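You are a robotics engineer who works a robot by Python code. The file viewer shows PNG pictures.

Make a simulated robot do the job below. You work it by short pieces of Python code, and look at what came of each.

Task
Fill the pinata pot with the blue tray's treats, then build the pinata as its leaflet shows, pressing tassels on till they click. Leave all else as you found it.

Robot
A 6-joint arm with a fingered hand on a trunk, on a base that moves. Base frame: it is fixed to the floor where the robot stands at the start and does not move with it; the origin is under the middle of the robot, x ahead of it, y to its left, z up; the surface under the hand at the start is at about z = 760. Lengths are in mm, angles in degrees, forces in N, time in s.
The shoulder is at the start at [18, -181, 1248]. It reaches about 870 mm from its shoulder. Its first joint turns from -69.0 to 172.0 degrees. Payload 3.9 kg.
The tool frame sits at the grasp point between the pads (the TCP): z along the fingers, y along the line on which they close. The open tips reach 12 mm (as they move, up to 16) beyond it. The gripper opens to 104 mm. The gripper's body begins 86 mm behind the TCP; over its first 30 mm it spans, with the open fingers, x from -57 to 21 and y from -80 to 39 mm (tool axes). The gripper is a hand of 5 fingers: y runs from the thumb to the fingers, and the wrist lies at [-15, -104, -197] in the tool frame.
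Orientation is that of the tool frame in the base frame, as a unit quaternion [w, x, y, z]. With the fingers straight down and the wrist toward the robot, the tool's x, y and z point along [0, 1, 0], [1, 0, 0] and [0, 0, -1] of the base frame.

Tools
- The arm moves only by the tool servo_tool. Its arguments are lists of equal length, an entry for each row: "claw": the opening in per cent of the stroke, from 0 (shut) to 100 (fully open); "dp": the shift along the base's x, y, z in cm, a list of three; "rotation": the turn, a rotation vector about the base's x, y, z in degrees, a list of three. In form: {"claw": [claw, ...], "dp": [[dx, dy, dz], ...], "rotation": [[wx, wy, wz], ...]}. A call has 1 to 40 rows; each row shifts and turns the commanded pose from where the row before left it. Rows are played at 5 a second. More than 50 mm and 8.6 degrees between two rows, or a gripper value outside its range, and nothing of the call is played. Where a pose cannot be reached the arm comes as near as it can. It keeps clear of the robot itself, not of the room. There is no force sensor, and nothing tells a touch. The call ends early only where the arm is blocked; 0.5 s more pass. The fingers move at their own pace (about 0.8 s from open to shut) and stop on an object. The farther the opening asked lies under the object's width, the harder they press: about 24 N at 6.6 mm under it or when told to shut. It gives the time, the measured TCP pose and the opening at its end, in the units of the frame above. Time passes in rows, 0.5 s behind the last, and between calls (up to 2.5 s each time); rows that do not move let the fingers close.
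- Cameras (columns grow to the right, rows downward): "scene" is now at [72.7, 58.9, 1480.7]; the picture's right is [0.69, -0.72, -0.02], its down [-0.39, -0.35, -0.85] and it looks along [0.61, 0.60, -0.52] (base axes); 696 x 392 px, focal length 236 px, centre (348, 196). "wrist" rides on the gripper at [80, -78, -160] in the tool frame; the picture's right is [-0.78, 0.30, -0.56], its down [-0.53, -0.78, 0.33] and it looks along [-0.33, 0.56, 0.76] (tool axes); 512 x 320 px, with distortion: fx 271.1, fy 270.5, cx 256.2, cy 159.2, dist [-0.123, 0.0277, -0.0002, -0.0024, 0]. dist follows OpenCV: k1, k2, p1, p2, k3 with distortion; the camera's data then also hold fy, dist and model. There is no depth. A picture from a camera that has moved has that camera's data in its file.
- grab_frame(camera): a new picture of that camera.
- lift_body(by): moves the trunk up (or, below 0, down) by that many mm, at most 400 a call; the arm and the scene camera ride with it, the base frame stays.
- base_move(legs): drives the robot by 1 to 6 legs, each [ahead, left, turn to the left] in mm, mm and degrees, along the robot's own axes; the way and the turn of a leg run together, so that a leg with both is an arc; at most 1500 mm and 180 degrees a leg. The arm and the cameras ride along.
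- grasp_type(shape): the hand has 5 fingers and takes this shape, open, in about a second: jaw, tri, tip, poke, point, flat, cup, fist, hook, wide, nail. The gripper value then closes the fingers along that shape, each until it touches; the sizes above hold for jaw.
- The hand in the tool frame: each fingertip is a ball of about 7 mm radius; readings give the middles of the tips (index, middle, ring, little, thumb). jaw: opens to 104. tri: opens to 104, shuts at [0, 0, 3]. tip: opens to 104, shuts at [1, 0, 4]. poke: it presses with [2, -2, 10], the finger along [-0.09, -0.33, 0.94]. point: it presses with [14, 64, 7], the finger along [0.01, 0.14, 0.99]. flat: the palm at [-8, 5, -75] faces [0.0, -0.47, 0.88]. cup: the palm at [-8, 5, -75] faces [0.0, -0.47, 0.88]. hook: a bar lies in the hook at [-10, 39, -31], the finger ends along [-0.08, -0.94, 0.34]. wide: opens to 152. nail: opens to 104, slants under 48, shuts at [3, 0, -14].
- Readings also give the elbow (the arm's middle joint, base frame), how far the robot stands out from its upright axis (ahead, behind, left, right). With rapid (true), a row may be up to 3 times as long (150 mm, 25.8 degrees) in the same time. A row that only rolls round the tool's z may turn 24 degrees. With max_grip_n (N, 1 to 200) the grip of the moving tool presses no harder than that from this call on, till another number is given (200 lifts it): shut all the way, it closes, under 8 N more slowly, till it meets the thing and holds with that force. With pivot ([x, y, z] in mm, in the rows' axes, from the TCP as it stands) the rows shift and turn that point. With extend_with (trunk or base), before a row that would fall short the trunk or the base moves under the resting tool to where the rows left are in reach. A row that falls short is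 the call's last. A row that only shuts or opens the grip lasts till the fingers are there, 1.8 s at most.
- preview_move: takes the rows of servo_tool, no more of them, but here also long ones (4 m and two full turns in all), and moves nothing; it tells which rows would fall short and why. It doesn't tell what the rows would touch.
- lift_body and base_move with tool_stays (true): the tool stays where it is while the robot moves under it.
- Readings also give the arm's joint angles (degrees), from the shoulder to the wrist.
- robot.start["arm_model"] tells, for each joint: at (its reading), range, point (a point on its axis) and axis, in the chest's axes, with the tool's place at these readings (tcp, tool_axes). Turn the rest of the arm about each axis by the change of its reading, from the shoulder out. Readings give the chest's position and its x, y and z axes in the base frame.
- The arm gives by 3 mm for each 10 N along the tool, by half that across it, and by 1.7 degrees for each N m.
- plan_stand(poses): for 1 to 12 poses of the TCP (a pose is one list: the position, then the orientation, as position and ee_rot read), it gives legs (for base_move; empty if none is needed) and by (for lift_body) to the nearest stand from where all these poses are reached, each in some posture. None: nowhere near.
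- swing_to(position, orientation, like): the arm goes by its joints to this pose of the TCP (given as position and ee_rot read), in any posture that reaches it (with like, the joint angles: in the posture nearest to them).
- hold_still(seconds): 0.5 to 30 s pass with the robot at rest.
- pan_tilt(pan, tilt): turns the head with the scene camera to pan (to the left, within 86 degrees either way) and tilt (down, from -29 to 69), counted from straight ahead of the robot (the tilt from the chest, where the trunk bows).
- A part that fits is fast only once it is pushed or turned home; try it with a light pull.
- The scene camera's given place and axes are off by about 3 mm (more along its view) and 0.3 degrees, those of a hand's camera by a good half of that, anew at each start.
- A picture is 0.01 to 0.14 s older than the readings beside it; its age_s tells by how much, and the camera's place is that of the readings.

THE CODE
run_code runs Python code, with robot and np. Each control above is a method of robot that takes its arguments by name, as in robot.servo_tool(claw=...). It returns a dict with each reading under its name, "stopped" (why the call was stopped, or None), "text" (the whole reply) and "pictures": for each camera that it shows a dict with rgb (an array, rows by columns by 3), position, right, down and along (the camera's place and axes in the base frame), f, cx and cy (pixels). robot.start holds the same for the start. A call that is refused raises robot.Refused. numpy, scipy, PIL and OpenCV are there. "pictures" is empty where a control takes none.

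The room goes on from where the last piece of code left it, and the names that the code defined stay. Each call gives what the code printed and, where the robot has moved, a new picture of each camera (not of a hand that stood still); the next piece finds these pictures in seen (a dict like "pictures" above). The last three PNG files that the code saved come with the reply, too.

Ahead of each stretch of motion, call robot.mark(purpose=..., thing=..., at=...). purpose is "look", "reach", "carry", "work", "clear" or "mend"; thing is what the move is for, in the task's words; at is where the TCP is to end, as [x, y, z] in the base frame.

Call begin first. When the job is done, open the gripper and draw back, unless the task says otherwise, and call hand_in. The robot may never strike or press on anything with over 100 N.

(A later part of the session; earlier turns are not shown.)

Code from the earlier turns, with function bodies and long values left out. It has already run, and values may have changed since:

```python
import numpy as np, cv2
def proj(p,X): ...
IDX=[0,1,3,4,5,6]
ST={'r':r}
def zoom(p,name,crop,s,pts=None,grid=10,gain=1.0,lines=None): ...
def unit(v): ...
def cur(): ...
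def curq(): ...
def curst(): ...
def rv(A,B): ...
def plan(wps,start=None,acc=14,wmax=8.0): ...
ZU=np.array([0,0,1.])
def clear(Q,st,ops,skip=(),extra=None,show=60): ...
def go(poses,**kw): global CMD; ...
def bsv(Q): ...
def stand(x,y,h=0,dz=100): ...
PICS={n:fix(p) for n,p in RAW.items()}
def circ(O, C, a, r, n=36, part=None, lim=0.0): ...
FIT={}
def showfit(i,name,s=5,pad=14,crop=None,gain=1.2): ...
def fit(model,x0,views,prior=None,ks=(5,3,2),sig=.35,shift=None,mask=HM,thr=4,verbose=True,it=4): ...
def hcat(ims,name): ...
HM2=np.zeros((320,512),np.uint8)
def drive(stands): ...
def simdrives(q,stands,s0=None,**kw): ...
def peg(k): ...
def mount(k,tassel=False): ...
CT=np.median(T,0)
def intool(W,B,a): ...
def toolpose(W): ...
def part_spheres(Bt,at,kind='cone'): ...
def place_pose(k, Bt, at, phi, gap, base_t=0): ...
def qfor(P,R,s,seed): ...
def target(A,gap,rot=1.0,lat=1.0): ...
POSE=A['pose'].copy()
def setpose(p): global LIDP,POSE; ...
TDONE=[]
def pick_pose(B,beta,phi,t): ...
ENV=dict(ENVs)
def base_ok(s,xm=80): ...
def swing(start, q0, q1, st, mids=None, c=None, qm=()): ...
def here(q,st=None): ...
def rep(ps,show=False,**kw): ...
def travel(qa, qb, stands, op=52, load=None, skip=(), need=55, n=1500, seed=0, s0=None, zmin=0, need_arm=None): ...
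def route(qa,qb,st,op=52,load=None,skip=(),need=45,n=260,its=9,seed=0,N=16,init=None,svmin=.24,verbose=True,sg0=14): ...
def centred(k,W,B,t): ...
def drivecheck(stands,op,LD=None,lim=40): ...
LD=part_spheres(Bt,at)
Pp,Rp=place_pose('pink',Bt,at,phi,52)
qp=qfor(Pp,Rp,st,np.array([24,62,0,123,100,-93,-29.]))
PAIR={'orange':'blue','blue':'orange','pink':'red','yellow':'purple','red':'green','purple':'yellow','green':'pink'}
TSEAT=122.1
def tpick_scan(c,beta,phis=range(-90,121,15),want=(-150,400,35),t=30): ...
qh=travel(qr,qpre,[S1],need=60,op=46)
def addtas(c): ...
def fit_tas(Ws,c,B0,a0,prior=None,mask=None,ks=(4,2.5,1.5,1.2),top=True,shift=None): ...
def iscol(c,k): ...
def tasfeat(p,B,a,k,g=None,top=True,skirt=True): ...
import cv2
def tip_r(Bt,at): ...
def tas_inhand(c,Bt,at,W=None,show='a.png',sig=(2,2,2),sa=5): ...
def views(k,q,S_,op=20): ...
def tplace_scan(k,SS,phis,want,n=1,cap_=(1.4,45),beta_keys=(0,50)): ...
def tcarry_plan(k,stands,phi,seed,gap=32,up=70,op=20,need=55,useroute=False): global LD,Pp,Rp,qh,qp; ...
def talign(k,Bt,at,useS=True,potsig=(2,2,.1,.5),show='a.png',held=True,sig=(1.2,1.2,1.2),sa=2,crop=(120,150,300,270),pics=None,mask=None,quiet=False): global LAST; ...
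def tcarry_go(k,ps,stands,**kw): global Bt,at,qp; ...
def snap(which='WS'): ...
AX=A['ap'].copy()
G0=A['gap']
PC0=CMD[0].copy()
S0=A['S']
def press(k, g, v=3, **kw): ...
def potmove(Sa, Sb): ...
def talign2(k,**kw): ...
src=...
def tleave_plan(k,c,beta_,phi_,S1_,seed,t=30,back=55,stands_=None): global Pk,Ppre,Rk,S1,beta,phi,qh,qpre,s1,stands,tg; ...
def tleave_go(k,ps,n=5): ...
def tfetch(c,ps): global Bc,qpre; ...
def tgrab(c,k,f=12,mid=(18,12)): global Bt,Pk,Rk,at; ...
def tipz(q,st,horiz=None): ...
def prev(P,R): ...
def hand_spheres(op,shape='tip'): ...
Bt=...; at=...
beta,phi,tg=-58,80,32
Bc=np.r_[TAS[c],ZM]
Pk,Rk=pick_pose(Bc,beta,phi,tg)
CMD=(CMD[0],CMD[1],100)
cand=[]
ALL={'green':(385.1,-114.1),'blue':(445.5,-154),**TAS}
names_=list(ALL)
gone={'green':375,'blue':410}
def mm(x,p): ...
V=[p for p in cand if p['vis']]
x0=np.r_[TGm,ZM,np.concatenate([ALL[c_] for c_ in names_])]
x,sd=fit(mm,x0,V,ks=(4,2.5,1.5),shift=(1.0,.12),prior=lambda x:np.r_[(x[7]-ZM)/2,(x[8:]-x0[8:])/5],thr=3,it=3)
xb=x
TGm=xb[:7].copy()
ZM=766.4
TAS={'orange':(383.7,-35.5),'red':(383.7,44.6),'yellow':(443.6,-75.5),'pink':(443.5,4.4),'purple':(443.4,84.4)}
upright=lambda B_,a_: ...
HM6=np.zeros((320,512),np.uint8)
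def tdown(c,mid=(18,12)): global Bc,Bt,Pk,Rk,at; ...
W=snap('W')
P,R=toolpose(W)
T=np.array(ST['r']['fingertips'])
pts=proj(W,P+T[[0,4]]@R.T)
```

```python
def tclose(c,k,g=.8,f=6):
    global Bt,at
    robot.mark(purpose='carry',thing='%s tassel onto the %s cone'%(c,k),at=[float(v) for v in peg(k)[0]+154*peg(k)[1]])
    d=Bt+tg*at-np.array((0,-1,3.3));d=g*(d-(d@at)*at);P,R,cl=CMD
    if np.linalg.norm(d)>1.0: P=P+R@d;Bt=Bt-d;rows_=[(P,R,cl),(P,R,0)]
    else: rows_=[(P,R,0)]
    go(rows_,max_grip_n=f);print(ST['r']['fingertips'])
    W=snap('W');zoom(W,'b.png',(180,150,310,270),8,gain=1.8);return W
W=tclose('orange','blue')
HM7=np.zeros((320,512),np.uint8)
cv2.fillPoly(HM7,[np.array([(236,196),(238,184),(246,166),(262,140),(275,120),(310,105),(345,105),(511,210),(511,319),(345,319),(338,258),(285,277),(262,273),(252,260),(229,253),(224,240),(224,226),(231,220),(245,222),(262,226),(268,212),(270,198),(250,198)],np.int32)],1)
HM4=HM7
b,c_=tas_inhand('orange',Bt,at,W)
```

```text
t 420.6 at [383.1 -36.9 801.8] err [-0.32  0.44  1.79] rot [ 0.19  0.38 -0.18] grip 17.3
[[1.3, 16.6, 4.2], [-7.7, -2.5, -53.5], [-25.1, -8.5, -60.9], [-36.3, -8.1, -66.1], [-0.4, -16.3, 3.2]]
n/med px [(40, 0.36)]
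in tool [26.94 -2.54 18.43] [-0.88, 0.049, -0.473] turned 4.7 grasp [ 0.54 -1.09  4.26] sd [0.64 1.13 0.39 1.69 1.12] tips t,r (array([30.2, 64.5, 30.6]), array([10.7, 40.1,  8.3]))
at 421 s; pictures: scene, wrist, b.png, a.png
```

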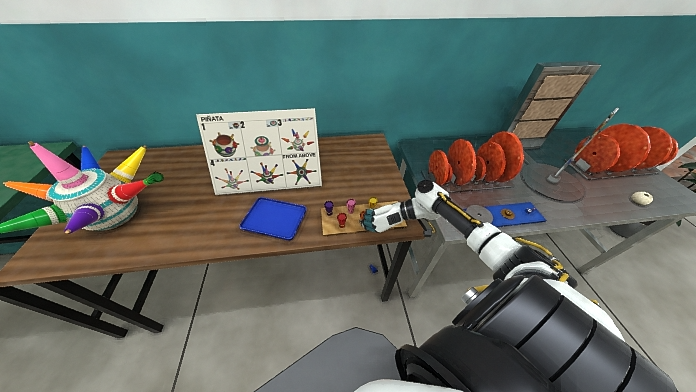

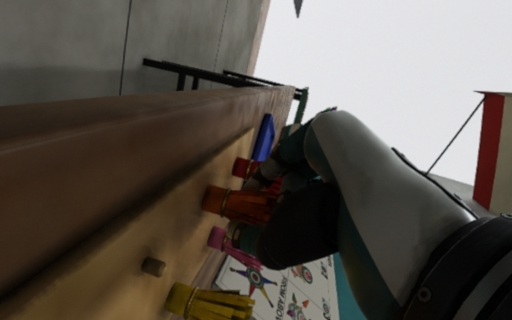

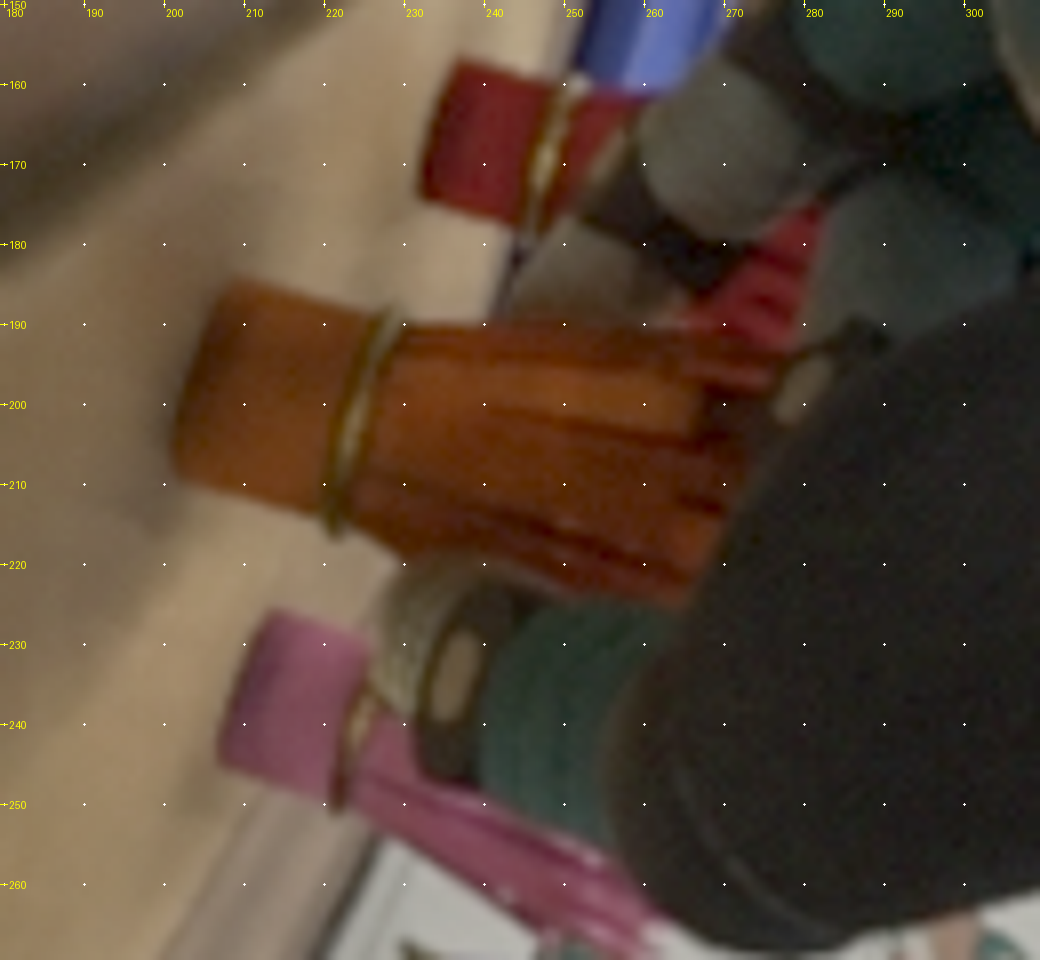

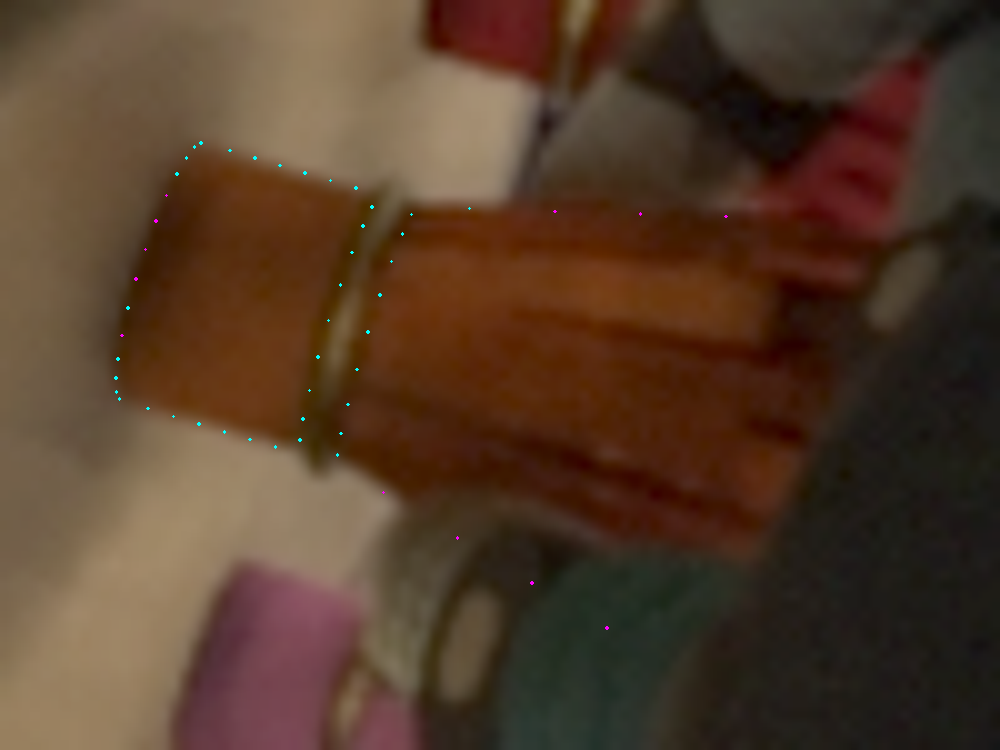

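```python
def tlift(c,h=30):
    global Bt,at
    P,R,_=CMD;go([(P+(0,0,z),R,0) for z in (3,9,17,25,h)]);print(ST['r']['fingertips']);ENV.pop('t_'+c,None);TAS.pop(c,None)
    assert ST['r']['grip_width']>10
    Bt,at=tas_inhand(c,Bt,at,sig=(1,1,1),sa=3)
Bt=Bt+(0,1,0)
tlift('orange')
```

```text
t 422.1 at [382.8 -37.7 831.5] err [-0.62 -0.36  1.49] rot [ 0.21  0.33 -0.15] grip 17.2
[[1.3, 16.6, 4.2], [-8.2, -2.4, -59.0], [-25.0, -3.5, -65.6], [-37.3, -6.0, -70.0], [-0.4, -16.3, 3.2]]
n/med px [(45, 0.09)]
in tool [26.14 -1.73 20.36] [-0.843, 0.031, -0.538] turned 1.4 grasp [ 0.86 -0.81  4.23] sd [0.46 0.8  0.25 1.24 0.9 ] tips t,r (array([30.2, 71.6, 31.1]), array([10.4, 41.5,  8.5]))
at 422 s; pictures: scene, wrist, a.png
```

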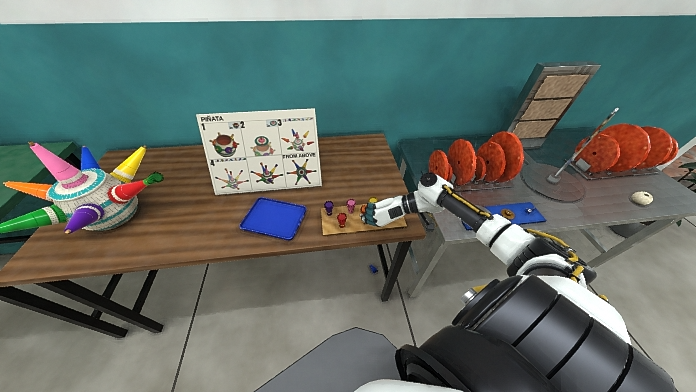

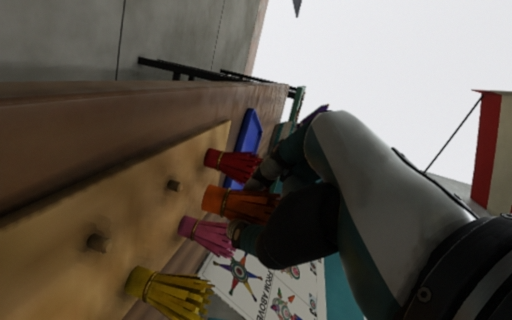

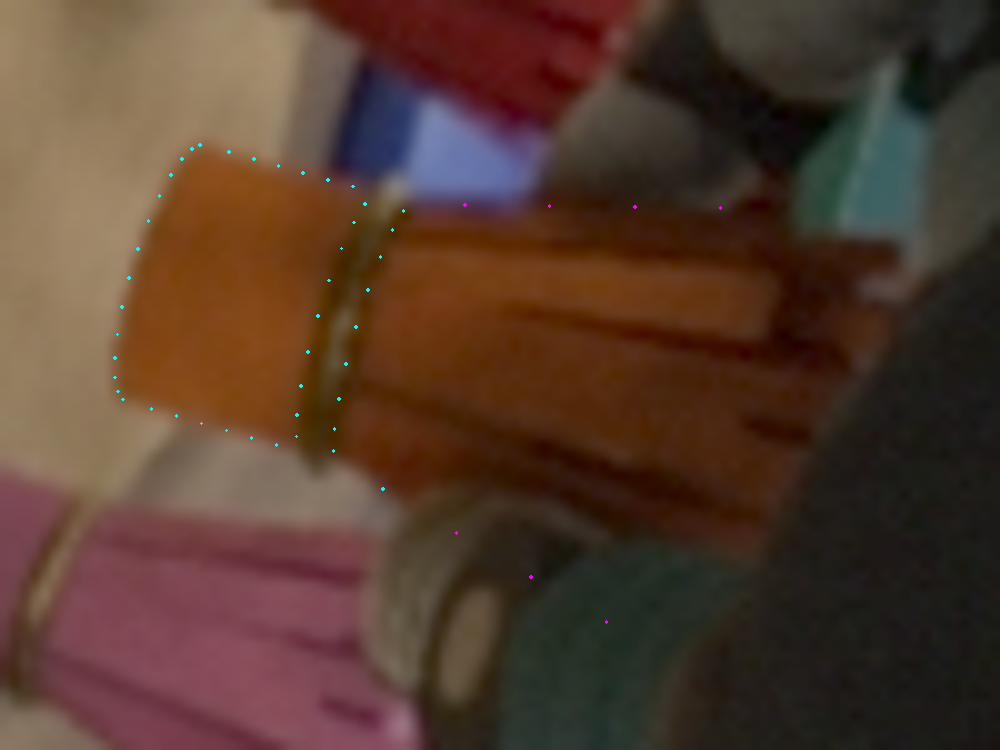

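```python
SS=[(x,y,h,0) for x in (70,78) for y in range(700,791,15) for h in range(62,80,2)];SS=[s for s in SS if base_ok(s,85)]
tplace_scan('blue',SS,(22,28,34),(60,750,68),n=2,cap_=(1.2,50),beta_keys=(0,35))
```

```text
22 (0.84, 1.03, 55, 'c_pink', (78, 760, 74, 0), [17, 68, 77, 82, -88, -38]) free [45, 71] between 13 scene-axis 113 dist 794
22 (0.84, 1.03, 49, 'c_pink', (78, 775, 72, 0), [18, 66, 78, 80, -90, -39]) free [45, 71] between 14 scene-axis 112 dist 791
28 (0.86, 1.05, 55, 'c_pink', (78, 760, 72, 0), [21, 65, 74, 83, -90, -44]) free [46, 77] between 18 scene-axis 113 dist 793
28 (0.84, 1.02, 63, 'c_pink', (78, 775, 72, 0), [16, 70, 76, 89, -86, -44]) free [46, 77] between 20 scene-axis 112 dist 791
34 (0.84, 1.02, 59, 'c_pink', (78, 775, 70, 0), [22, 65, 72, 89, -89, -50]) free [50, 78] between 25 scene-axis 112 dist 790
34 (0.81, 0.98, 53, 'c_pink', (78, 760, 70, 0), [27, 62, 70, 84, -92, -50]) free [50, 78] between 24 scene-axis 113 dist 792
at 422 s; pictures: none, as the robot has not moved
```

```python
def tcarry_plan(k,stands,phi,seed,gap=30,op=20,need=55,pre=22,n2=50):
    global Pp,Rp,qp,qh,LD,QM2,PRE
    LD=part_spheres(Bt,at,'tassel');st=curst();q0=curq();S1=stands[-1];st1=stand(*S1);ap=peg(k)[1];PRE=pre
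    Pp,Rp=place_pose(k,Bt,at,phi,gap,TSEAT);qp=qfor(Pp,Rp,S1,np.insert(np.array(seed,float),2,0));print('qp',qp[IDX].round(),bsv(qp[None]),Pp)
    Pu=CMD[0]+(0,0,40);qu=qfor(Pu,CMD[1],st,q0)
    qh=travel(qu,qp,stands,op=op,load=LD,need=need);simdrives(qh,stands,op=op,extra=LD)
    wp=[dict(p=Pu,b=15)]+swing((Pu,CMD[1],0),qu,qh,st,qm=route(qu,qh,st,op=op,load=LD,n=150,its=6))
    ps=plan(wp);Q=rep(ps,extra=LD)
    Ph,Rh=here(qh,st1);QM2=route(qh,qp,st1,op=op,load=LD,need=n2,n=150,its=6)
    ps2=plan(swing((Ph,Rh,0),qh,qp,st1,qm=QM2),start=(Ph,Rh,0));rep(ps2,True,q=qh,st=st1,extra=LD)
    return ps
def tcarry_go(k,ps,stands,**kw):
    global qp,Bt,at,Pp,Rp
    go(ps);assert ST['r']['grip_width']>10;drivecheck(stands,20,LD,35);drive([s[:3] for s in stands]);assert ST['r']['grip_width']>10
    Bt,at=tas_inhand(PAIR[k],Bt,at,show=None,sig=(.7,.7,.7),sa=4)
    st=curst();q0=curq();Pp,Rp=place_pose(k,Bt,at,phi,30,TSEAT);qp=qfor(Pp,Rp,st,qp)
    ps=plan(swing(CMD,q0,qp,st,qm=route(q0,qp,st,op=20,load=LD,need=50,n=120,its=4,init=QM2,sg0=4)));ps[-1]=(Pp,Rp,0);Q=rep(ps,extra=LD)
    m=clear(Q,st,20,extra=LD);assert (not m or min(v[0] for v in m.values())>10) and bsv(Q).min()>.15,m
    go(ps)
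    return talign(k,Bt,at,sig=(1,1,1),sa=4,**kw)
stands=[(-60,560,60,0),(76,760,72,0)];phi=28
for stands in ([(76,760,72,0)],):
    ps=tcarry_plan('blue',stands,phi,[21,65,74,83,-90,-44])
```

```text
qp [ 37.  58.  61.  71. -98. -51.] [0.27] [773.92 968.52 954.37]
travel [  17.   71.   88.  120.  -85. -110.] cost 748 clear 55 sv 0.32 here [ 399.  -92. 1017.] there [ 627. 1051. 1014.]
drive {'leaflet': (53, 'hand'), 'c_yellow': (62, 'load'), 'pot': (69, 'load'), 'c_blue': (72, 'load'), 'c_pink': (57, 'hand')} maxx 76 legs 386 tcp end [ 627.23 1051.48 1014.33]
route cost 254 len 254 sv 0.32 clear [ 46.  50.  56.  64.  71.  78.  85.  91.  97. 102. 109. 116. 125. 135. 147. 162.]
rows 8 ikerr 0.0002 margin 21 maxdq 10 qend [  17.   71.   88.  120.  -85. -110.] clear {'table': (42, 0, 'load'), 't_pink': (40, 0, 'load'), 't_yellow': (40, 0, 'load'), 't_red': (50, 0, 'load')}
  sv min 0.32 j2 min 57
route cost 455 len 455 sv 0.27 clear [ 81.  89.  95. 101. 104. 102.  98.  94.  90.  85.  81.  75.  64.  49.  33.  20.]
rows 14 ikerr 0.0001 margin 17 maxdq 8 qend [ 37.  58.  61.  71. -98. -51.] clear {'c_blue': (20, 13, 'load')}
  sv min 0.27 j2 min 58
[[ 630 1050 1013   18   71   88  120  -85 -109]
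 [ 636 1047 1011   18   70   87  119  -85 -105]
 [ 646 1043 1009   19   70   85  116  -87 -100]
 [ 656 1039 1007   21   69   84  113  -88  -92]
 [ 667 1038 1008   24   67   83  108  -90  -85]
 [ 679 1037 1009   26   65   82  103  -91  -77]
 [ 694 1036 1010   29   64   80   97  -93  -71]
 [ 711 1032 1007   31   62   78   91  -94  -66]
 [ 728 1024 1000   33   61   75   86  -95  -62]
 [ 745 1012  990   35   60   72   81  -96  -58]
 [ 758  996  977   36   59   68   77  -97  -55]
 [ 767  982  965   36   58   64   74  -98  -53]
 [ 772  972  957   37   58   62   72  -98  -52]
 [ 774  969  954   37   58   61   71  -98  -51]]
at 422 s; pictures: none, as the robot has not moved
```

```python
A=tcarry_go('blue',ps,stands)
```

```text
t 424.1 at [ 401.9  -88.  1016.2] err [ 0.09 -2.54  0.25] rot [-0.07 -0.13  0.04] grip 17.2
drive clear {'leaflet': 57, 'c_red': 119, 'c_yellow': 66, 'pot': 71, 'pegs': 92, 'c_blue': 77, 'c_pink': 56, 'c_orange': 83}
base [73.6, 762.8, 72.4] tcp [620.7, 1057.0, 1015.9] t 429.4 grip 17.2
n/med px [(43, 0.16)]
in tool [26.15 -1.97 19.96] [-0.847, 0.042, -0.53] turned 0.8 grasp [ 0.75 -0.7   4.06] sd [0.35 0.74 0.37 1.41 0.86] tips t,r (array([30.2, 70.9, 30.9]), array([10.3, 41.8,  7.9]))
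route cost 460 len 460 sv 0.26 clear [ 76.  84.  91.  96. 100. 102.  97.  93.  88.  83.  79.  75.  68.  51.  31.  20.]
rows 14 ikerr 0.0002 margin 18 maxdq 8 qend [ 36.  59.  61.  71. -97. -52.] clear {'c_blue': (20, 13, 'load')}
  sv min 0.26 j2 min 59
t 432.7 at [774.5 967.5 953. ] err [ 0.69 -0.81 -1.25] rot [-0.   -0.3   0.23] grip 16.9
n/med px [(182, 0.15), (436, 0.17)]
cone out 3.5 gap 27.0 lat [-1.75  3.17  0.62] |3.7| (along view -0.1, across 3.7) tilt 2.5 pot [535.46 858.8    0.02  24.13] in tool [26.76 -0.78 20.05] [-0.855, 0.0, -0.518]
at 433 s; pictures: scene, wrist, a.png
```

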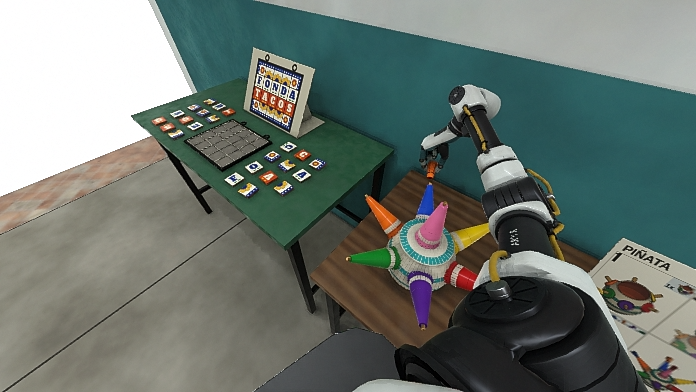

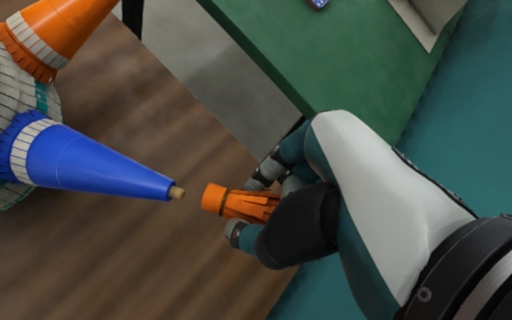

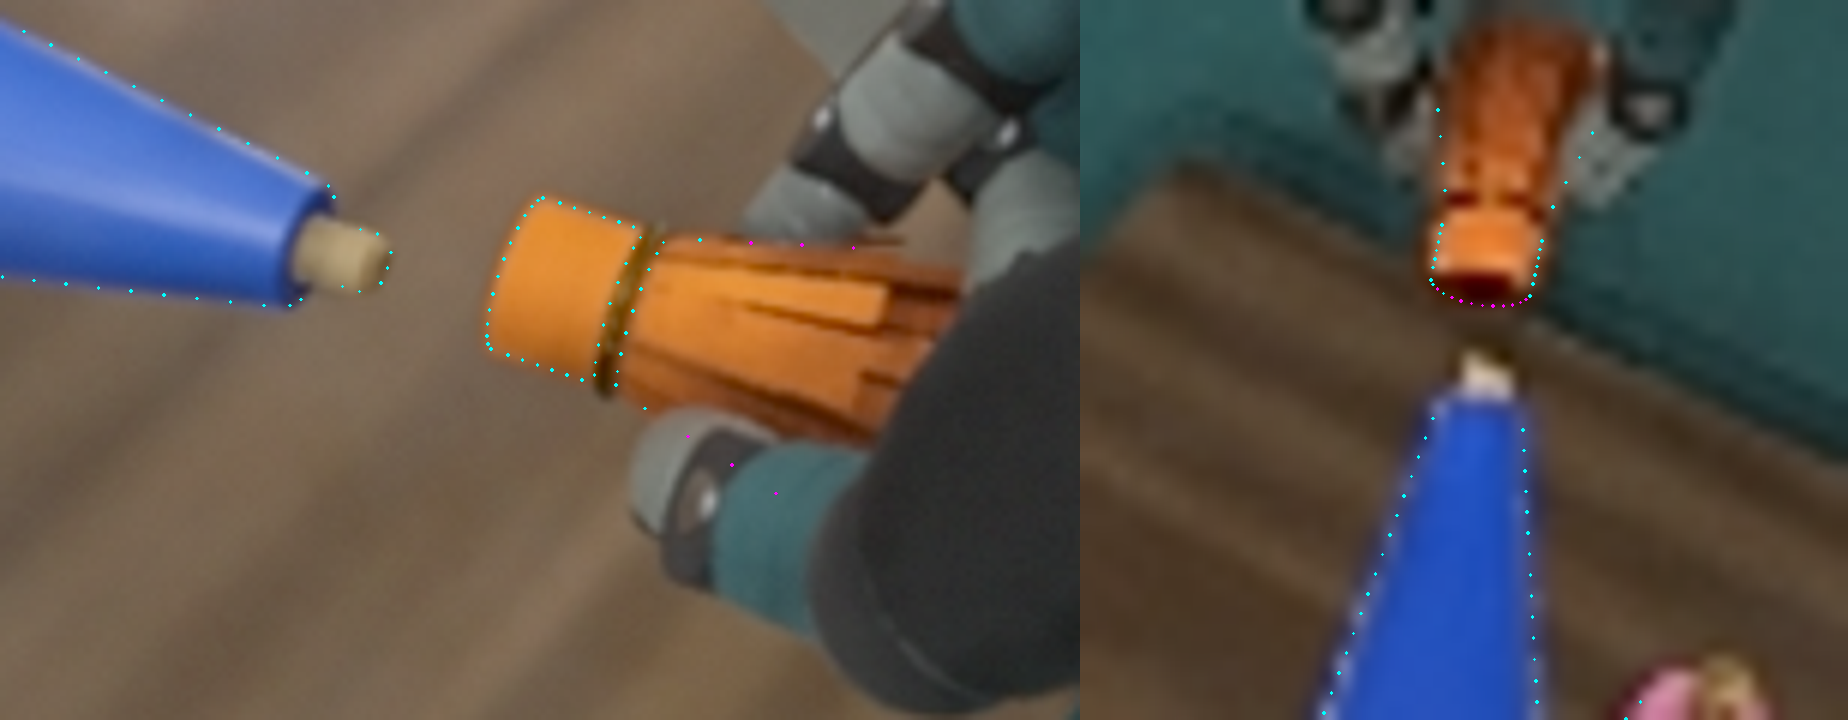

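```python
src=src.replace('T[:2]+T[4:]','T[:2]');exec(src)
def tnear(k,A,g=13,rot=.5,**kw):
    global Bt,at
    Bt,at=A['Bt'],unit(A['at']+at);setpose((A['pose']+POSE)/2)
    robot.mark(purpose='work',thing='press the %s tassel onto the %s cone'%(PAIR[k],k),at=[float(v) for v in target(A,0,rot)[0]])
    P1,R1=target(A,g,rot);go(plan([dict(p=P1,R=R1,v=8)]));return talign(k,Bt,at,sig=(1,1,1),**kw)
def ton(k,A,g=3,rot=.3,lat=.8,**kw):
    global Bt,at,AX,G0,PC0,S0
    Bt,at=A['Bt'],unit(A['at']+at);P1,R1=target(A,g,rot,lat);go(plan([dict(p=P1,R=R1,v=4)]));A=talign(k,Bt,at,**kw)
    AX=A['ap'].copy();G0=g;PC0=CMD[0].copy();S0=A['S'];print(ST['r']['fingertips'][0],ST['r']['fingertips'][4]);return A
A=tnear('blue',A)
```

```text
t 433.8 at [764.3 960.  947.2] err [ 0.58 -0.58 -0.55] rot [-0.02 -0.24  0.05] grip 19.3
n/med px [(173, 0.17), (447, 0.17)]
cone out 3.5 gap 13.9 lat [ 0.29 -0.99  0.32] |1.1| (along view -0.5, across -1.0) tilt 1.6 pot [533.88 859.46   0.02  24.2 ] in tool [25.82 -2.07 20.2 ] [-0.848, 0.05, -0.527]
at 434 s; pictures: scene, wrist, a.png
```

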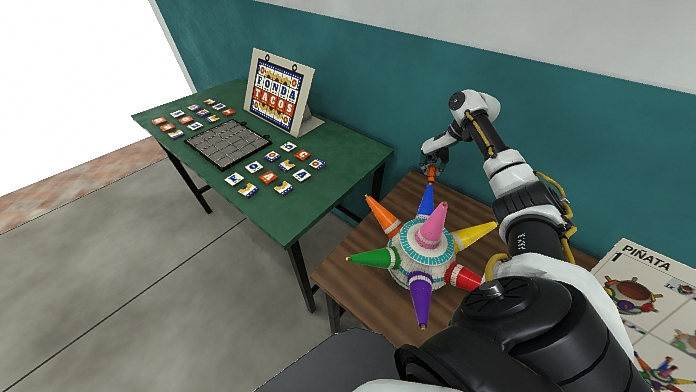

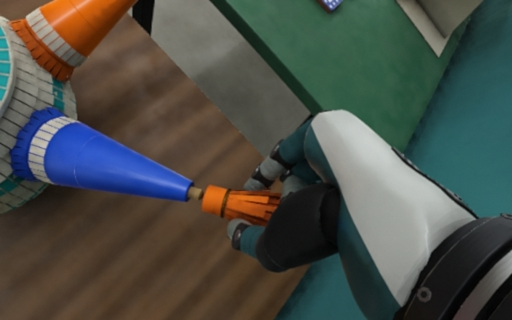

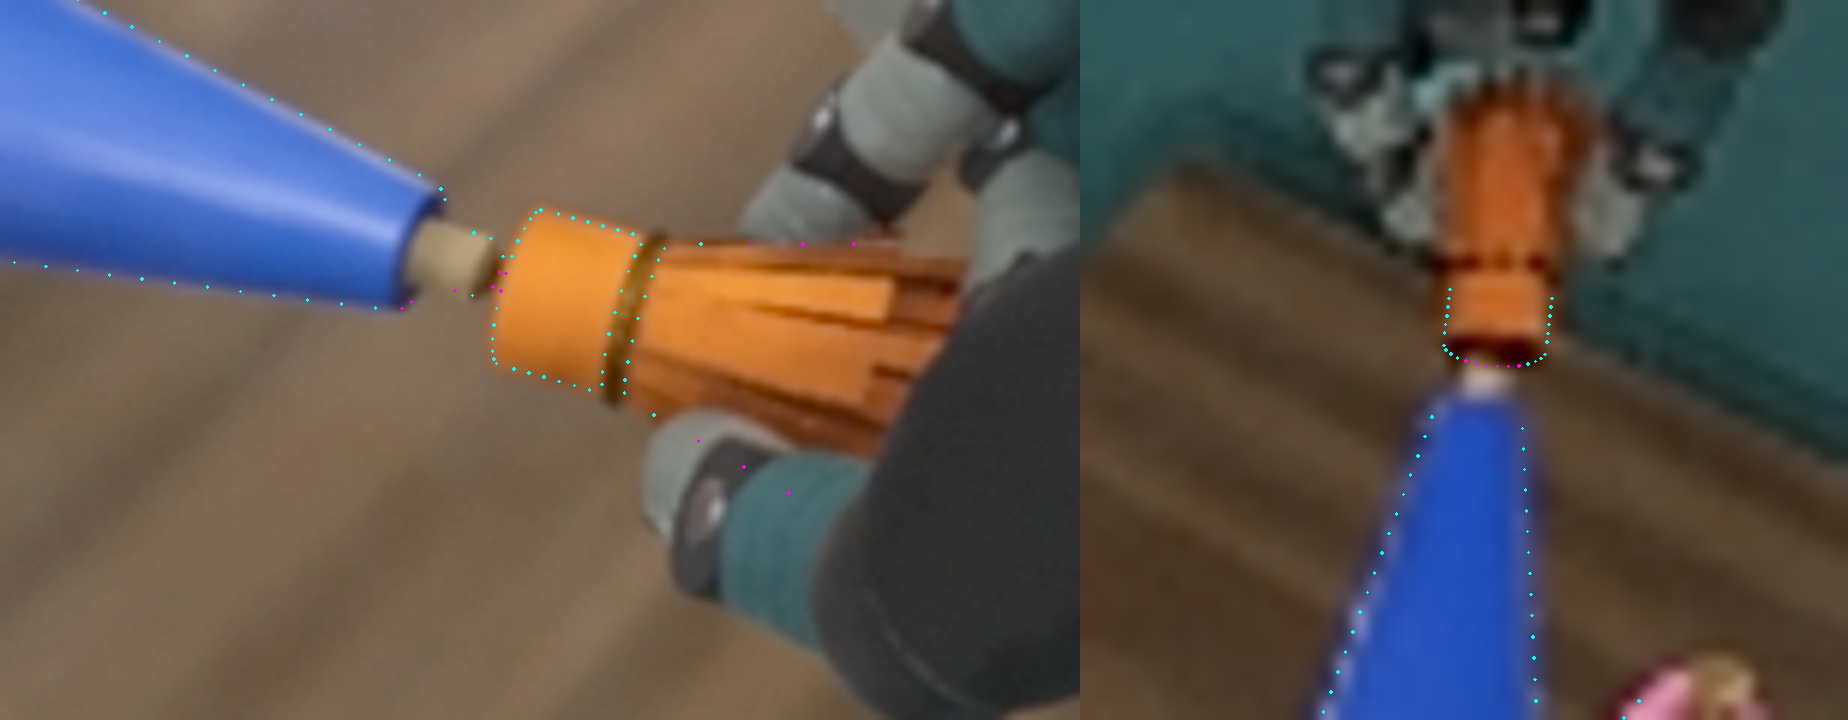

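```python
A=ton('blue',A)
```

```text
t 434.8 at [756.  955.8 943.3] err [ 1.41 -1.23  0.36] rot [0.06 0.16 0.19] grip 19.2
n/med px [(173, 0.16), (436, 0.16)]
cone out 3.4 gap 3.9 lat [-0.   -0.71  0.64] |1.0| (along view -0.8, across -0.5) tilt 1.3 pot [534.76 858.49  -0.01  24.1 ] in tool [25.96 -2.43 19.78] [-0.851, 0.055, -0.522]
[1.3, 16.6, 4.2] [0.0, -14.2, 2.0]
at 435 s; pictures: scene, wrist, a.png
```

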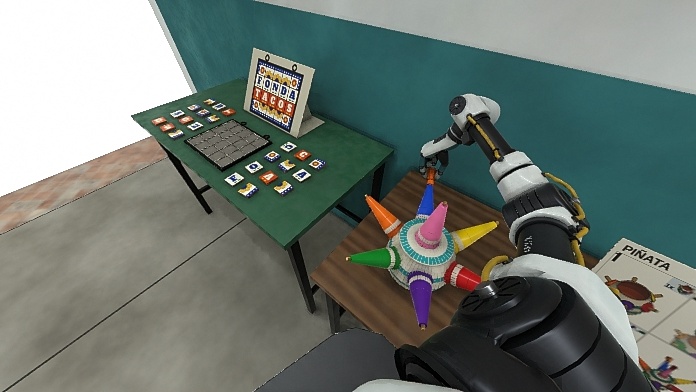

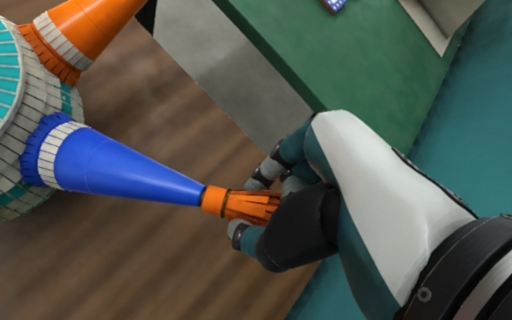

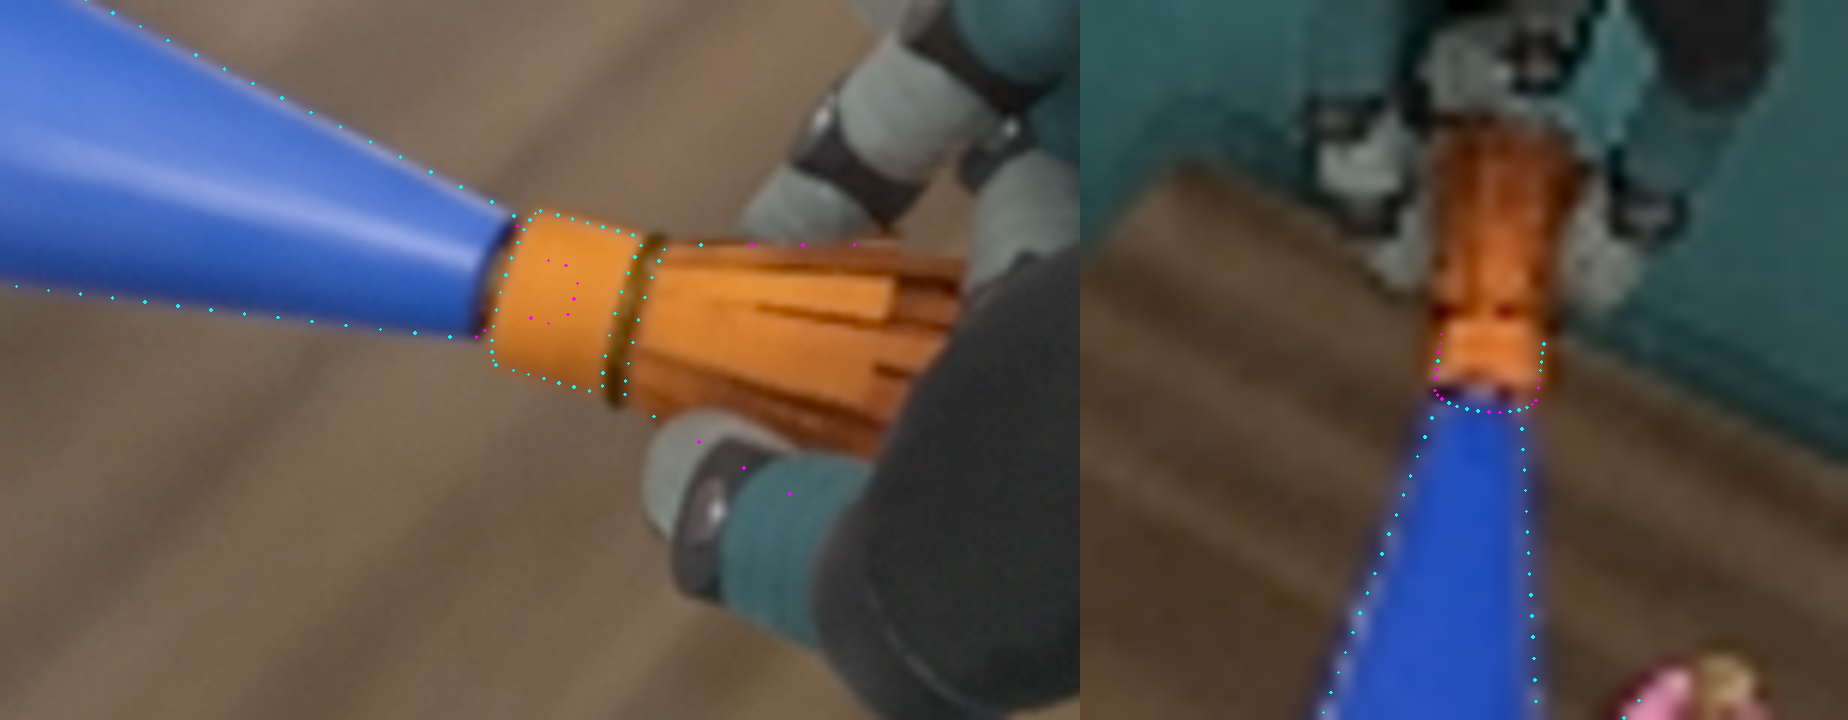

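```python
def press(k,g,v=3,f=None,**kw):
    ps=plan([dict(p=PC0+(g-G0)*AX,v=v)])
    go(ps,max_grip_n=f) if f else go(ps)
    A=talign(k,Bt,at,**kw);print('commanded',g,'held back %.1f'%((cur()[0]-CMD[0])@AX),ST['r']['fingertips'][:2],ST['r']['fingertips'][4],'cone end in tool',A['Ct'])
    return A
Bt,at=A['Bt'],unit(A['at']+at)
A=press('blue',-4.5,f=11)
```

```text
t 435.6 at [750.5 954.8 941.3] err [2.12 0.58 1.49] rot [ 0.2  -0.09 -0.14] grip 18.3
n/med px [(173, 0.15), (422, 0.16)]
cone out 3.1 gap 0.8 lat [-0.26 -0.56  1.02] |1.2| (along view -1.2, across -0.2) tilt 0.1 pot [533.73 858.17   0.01  24.13] in tool [24.59 -1.85 19.1 ] [-0.85, 0.04, -0.525]
commanded -4.5 held back 2.6 [[0.8, 17.0, 3.2], [-8.2, -3.1, -59.8]] [-1.2, -14.8, 2.2] cone end in tool [24.78 -1.2  20.38]
at 436 s; pictures: scene, wrist, a.png
```

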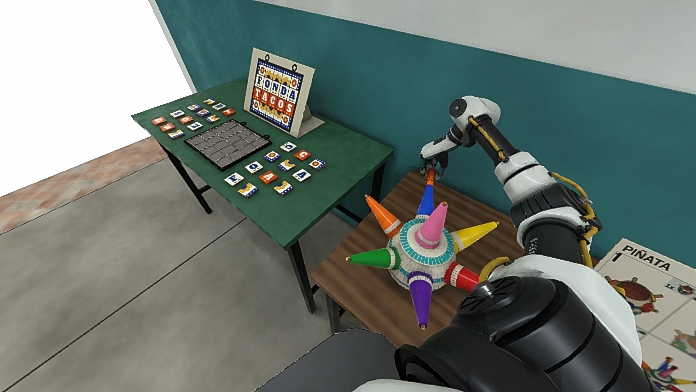

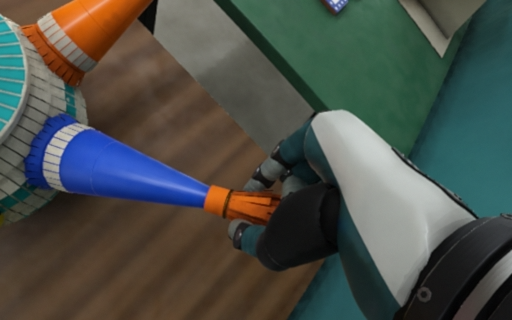

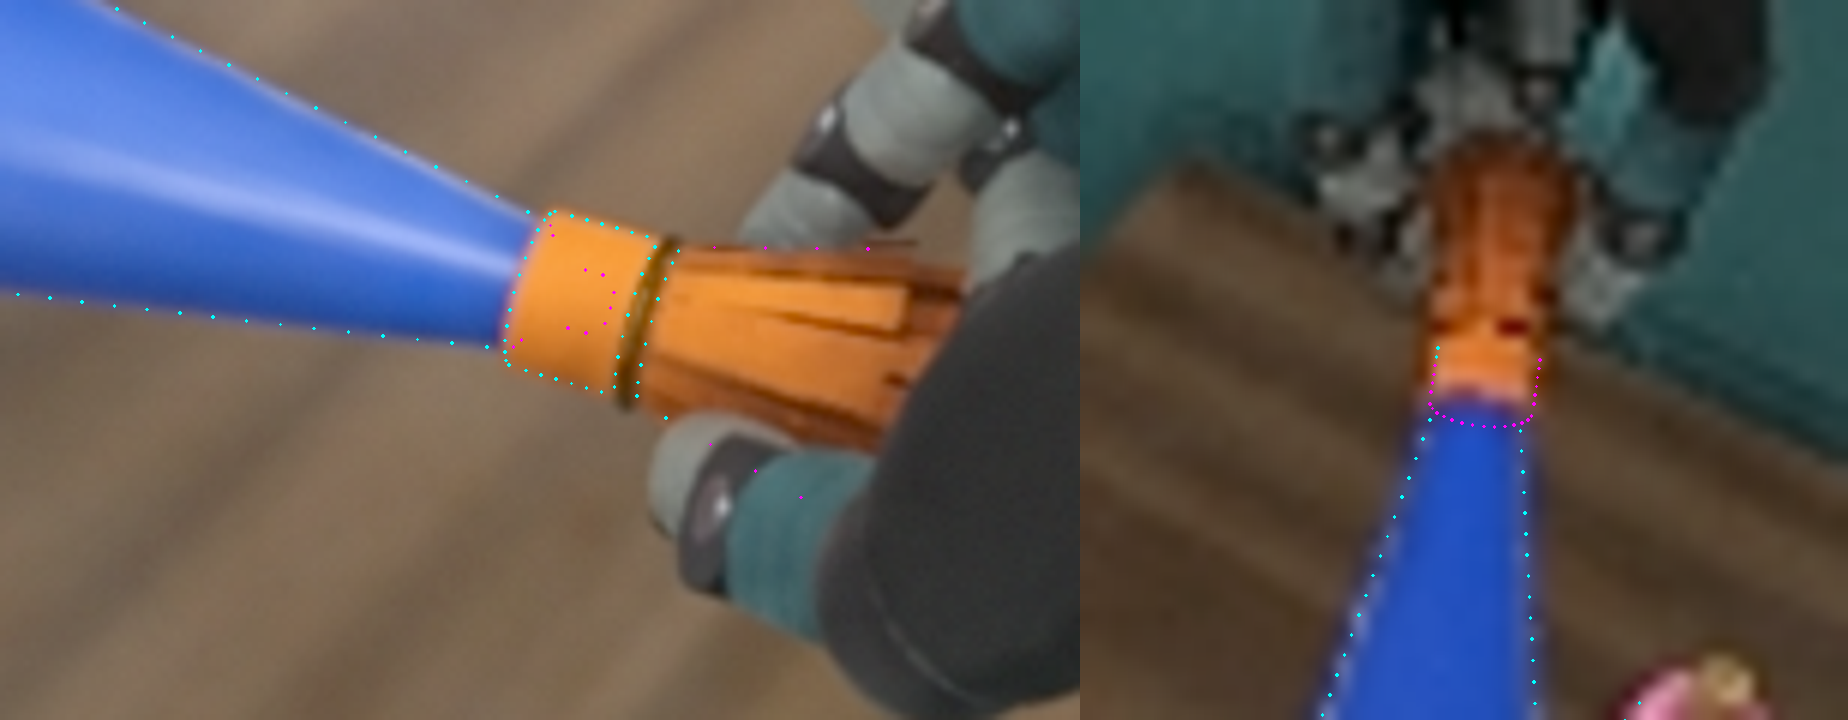

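```python
Bt,at=A['Bt'],A['at']
A=press('blue',2.0,slide=6)
```

```text
t 436.5 at [753.7 955.8 941.1] err [-0.06 -0.85 -1.42] rot [0.07 0.14 0.07] grip 18.0
n/med px [(172, 0.17), (426, 0.16)]
cone out 4.5 gap 0.6 lat [-0.14 -0.35  0.59] |0.7| (along view -0.7, across -0.2) tilt 0.7 pot [534.32 858.95   0.01  24.14] in tool [25.31 -1.82 19.4 ] [-0.855, 0.027, -0.518]
commanded 2.0 held back -1.0 [[0.0, 16.5, 3.4], [-8.2, -3.1, -59.8]] [0.3, -15.3, 3.8] cone end in tool [25.57 -1.44 20.22]
at 437 s; pictures: scene, wrist, a.png
```

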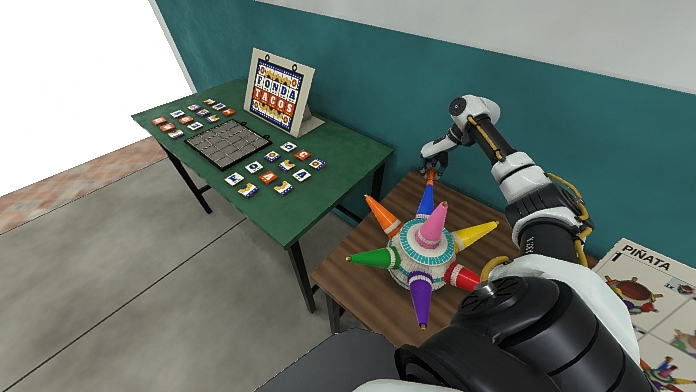

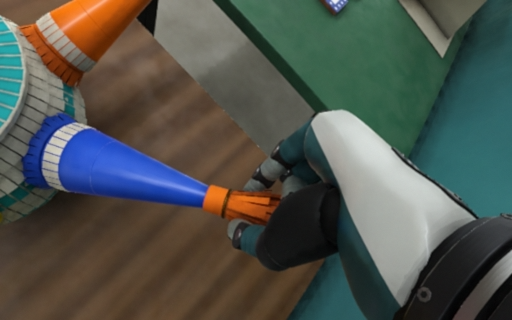

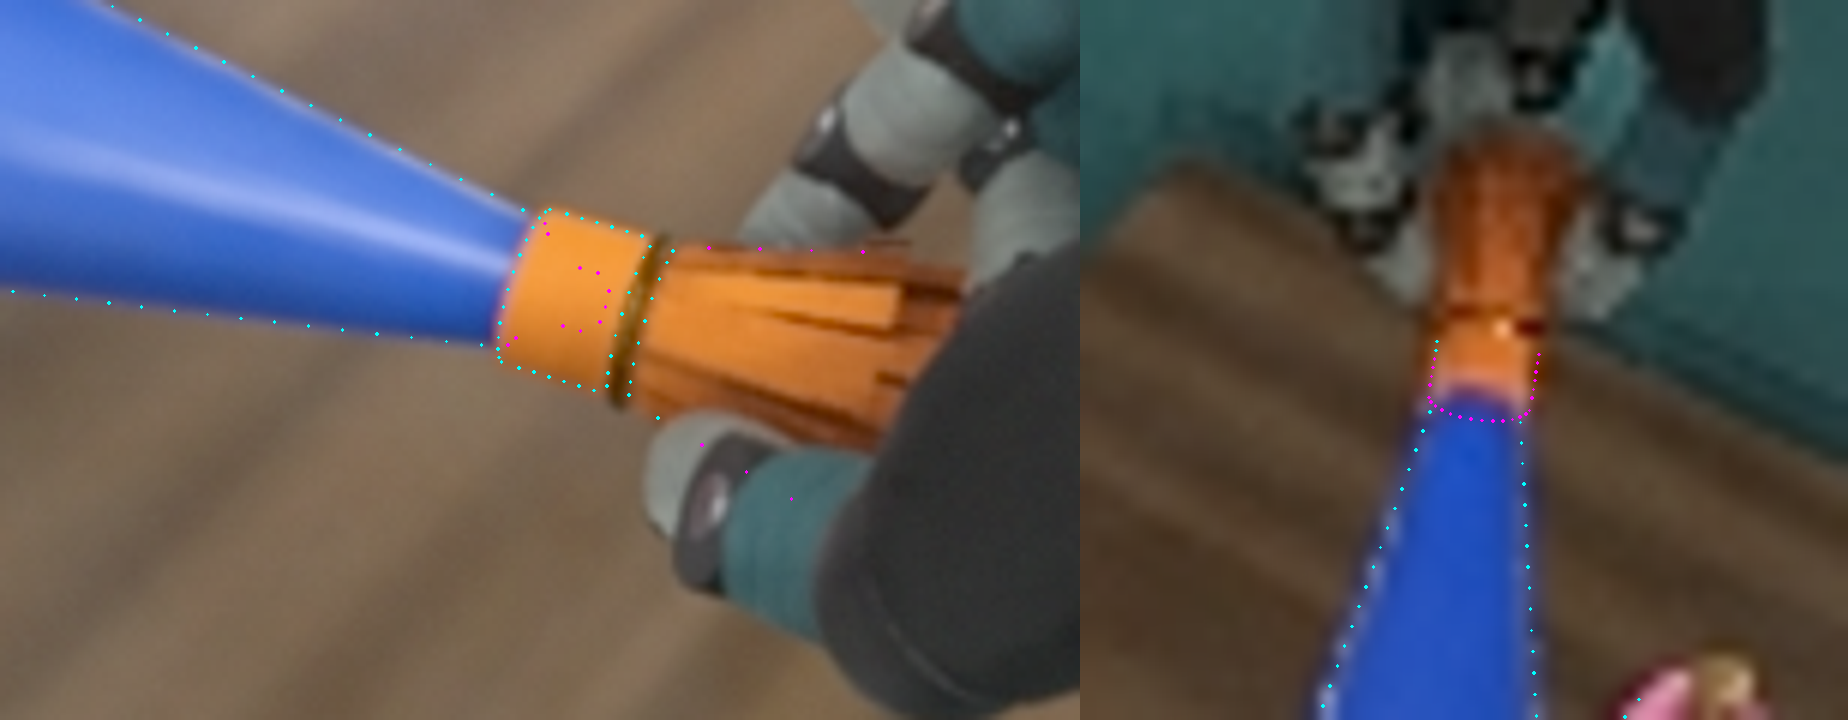

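```python
A=press('blue',-3.0,slide=6)
TDONE.append('blue');mount('blue',True)
print(TAS,ST['r']['joints'] if 'joints' in ST['r'] else ST['r'].keys())
tpick_scan('yellow',-45,phis=range(30,121,15),want=(-150,250,25),t=33)
tpick_scan('yellow',-30,phis=range(30,121,15),want=(-150,250,25),t=33)
```

```text
t 437.4 at [752.8 955.  942.3] err [3.18 0.22 1.86] rot [ 0.09 -0.08  0.11] grip 18.3
n/med px [(172, 0.15), (419, 0.17)]
cone out 3.1 gap 0.9 lat [-0.34 -0.63  1.25] |1.4| (along view -1.4, across -0.2) tilt 0.3 pot [534.04 858.08   0.01  24.14] in tool [24.65 -1.72 19.18] [-0.851, 0.031, -0.525]
commanded -3.0 held back 3.5 [[1.1, 17.0, 4.6], [-8.2, -3.1, -59.8]] [0.3, -15.3, 3.8] cone end in tool [24.78 -1.   20.7 ]
{'red': (383.7, 44.6), 'yellow': (443.6, -75.5), 'pink': (443.5, 4.4), 'purple': (443.4, 84.4)} dict_keys(['stopped', 'text', 'time_s', 'position', 'ee_rot', 'grip_width', 'shape', 'fingertips', 'joint angles', 'elbow', "joints allow a turn about the tool's z of", 'trunk travel left (down, up)', 'robot x, y, heading', 'stands out', 'chest position', 'chest axes', 'head pan, tilt', 'pictures'])
yellow -45 45 [(0.58, 1.16, 14, 't_pink', (-190, 250, 20, 0), [2, 54, 77, 100, -42, -118]), (0.57, 0.92, 14, 't_pink', (-160, 200, 20, 0), [-7, 53, 92, 88, -34, -103])]
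yellow -45 60 [(0.98, 1.45, 26, 't_pink', (-190, 250, 20, 0), [15, 51, 61, 105, -64, -138]), (0.98, 1.68, 26, 't_pink', (-190, 200, 20, 0), [11, 49, 71, 99, -59, -129])]
yellow -45 75 [(0.98, 1.57, 30, 'table', (-160, 200, 20, 0), [15, 49, 64, 103, -75, -143]), (0.98, 1.43, 30, 'table', (-130, 200, 20, 0), [5, 54, 74, 110, -68, -142])]
yellow -45 90 [(0.97, 1.63, 30, 'table', (-130, 150, 20, 0), [17, 45, 67, 99, -86, -148]), (0.97, 1.69, 30, 'table', (-100, 150, 20, 0), [8, 49, 77, 105, -80, -146])]
yellow -45 105 [(0.96, 1.47, 30, 'table', (-70, 100, 20, 0), [12, 43, 79, 98, -93, -149]), (0.95, 1.66, 30, 'table', (-40, 100, 20, 0), [4, 47, 87, 102, -87, -147])]
yellow -45 120 [(0.94, 1.64, 30, 'table', (-40, 0, 30, 0), [3, 45, 91, 101, -90, -147]), (0.93, 1.54, 30, 'table', (-10, 0, 30, 0), [-4, 48, 98, 104, -85, -146])]
yellow -30 60 [(0.61, 1.38, 15, 't_pink', (-160, 250, 20, 0), [7, 54, 74, 95, -61, -109]), (0.6, 0.87, 15, 't_pink', (-130, 250, 20, 0), [-3, 60, 82, 102, -54, -107])]
yellow -30 75 [(0.98, 1.71, 27, 't_pink', (-160, 200, 20, 0), [17, 47, 70, 89, -76, -118]), (0.98, 1.5, 27, 't_pink', (-130, 200, 20, 0), [7, 52, 79, 95, -70, -116])]
yellow -30 90 [(0.98, 1.59, 30, 'table', (-130, 200, 20, 0), [19, 47, 67, 91, -88, -131]), (0.98, 1.53, 30, 'table', (-100, 200, 20, 0), [9, 52, 77, 98, -82, -128])]
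yellow -30 105 [(0.96, 1.49, 30, 'table', (-70, 150, 20, 0), [10, 47, 82, 93, -93, -132]), (0.96, 1.48, 30, 'table', (-40, 150, 20, 0), [2, 52, 90, 98, -86, -130])]
yellow -30 120 [(0.95, 1.49, 30, 'table', (-70, 50, 30, 0), [6, 48, 89, 94, -93, -132]), (0.95, 1.38, 30, 'table', (-70, 100, 30, 0), [2, 55, 85, 101, -91, -139])]
at 437 s; pictures: scene, wrist, a.png
```

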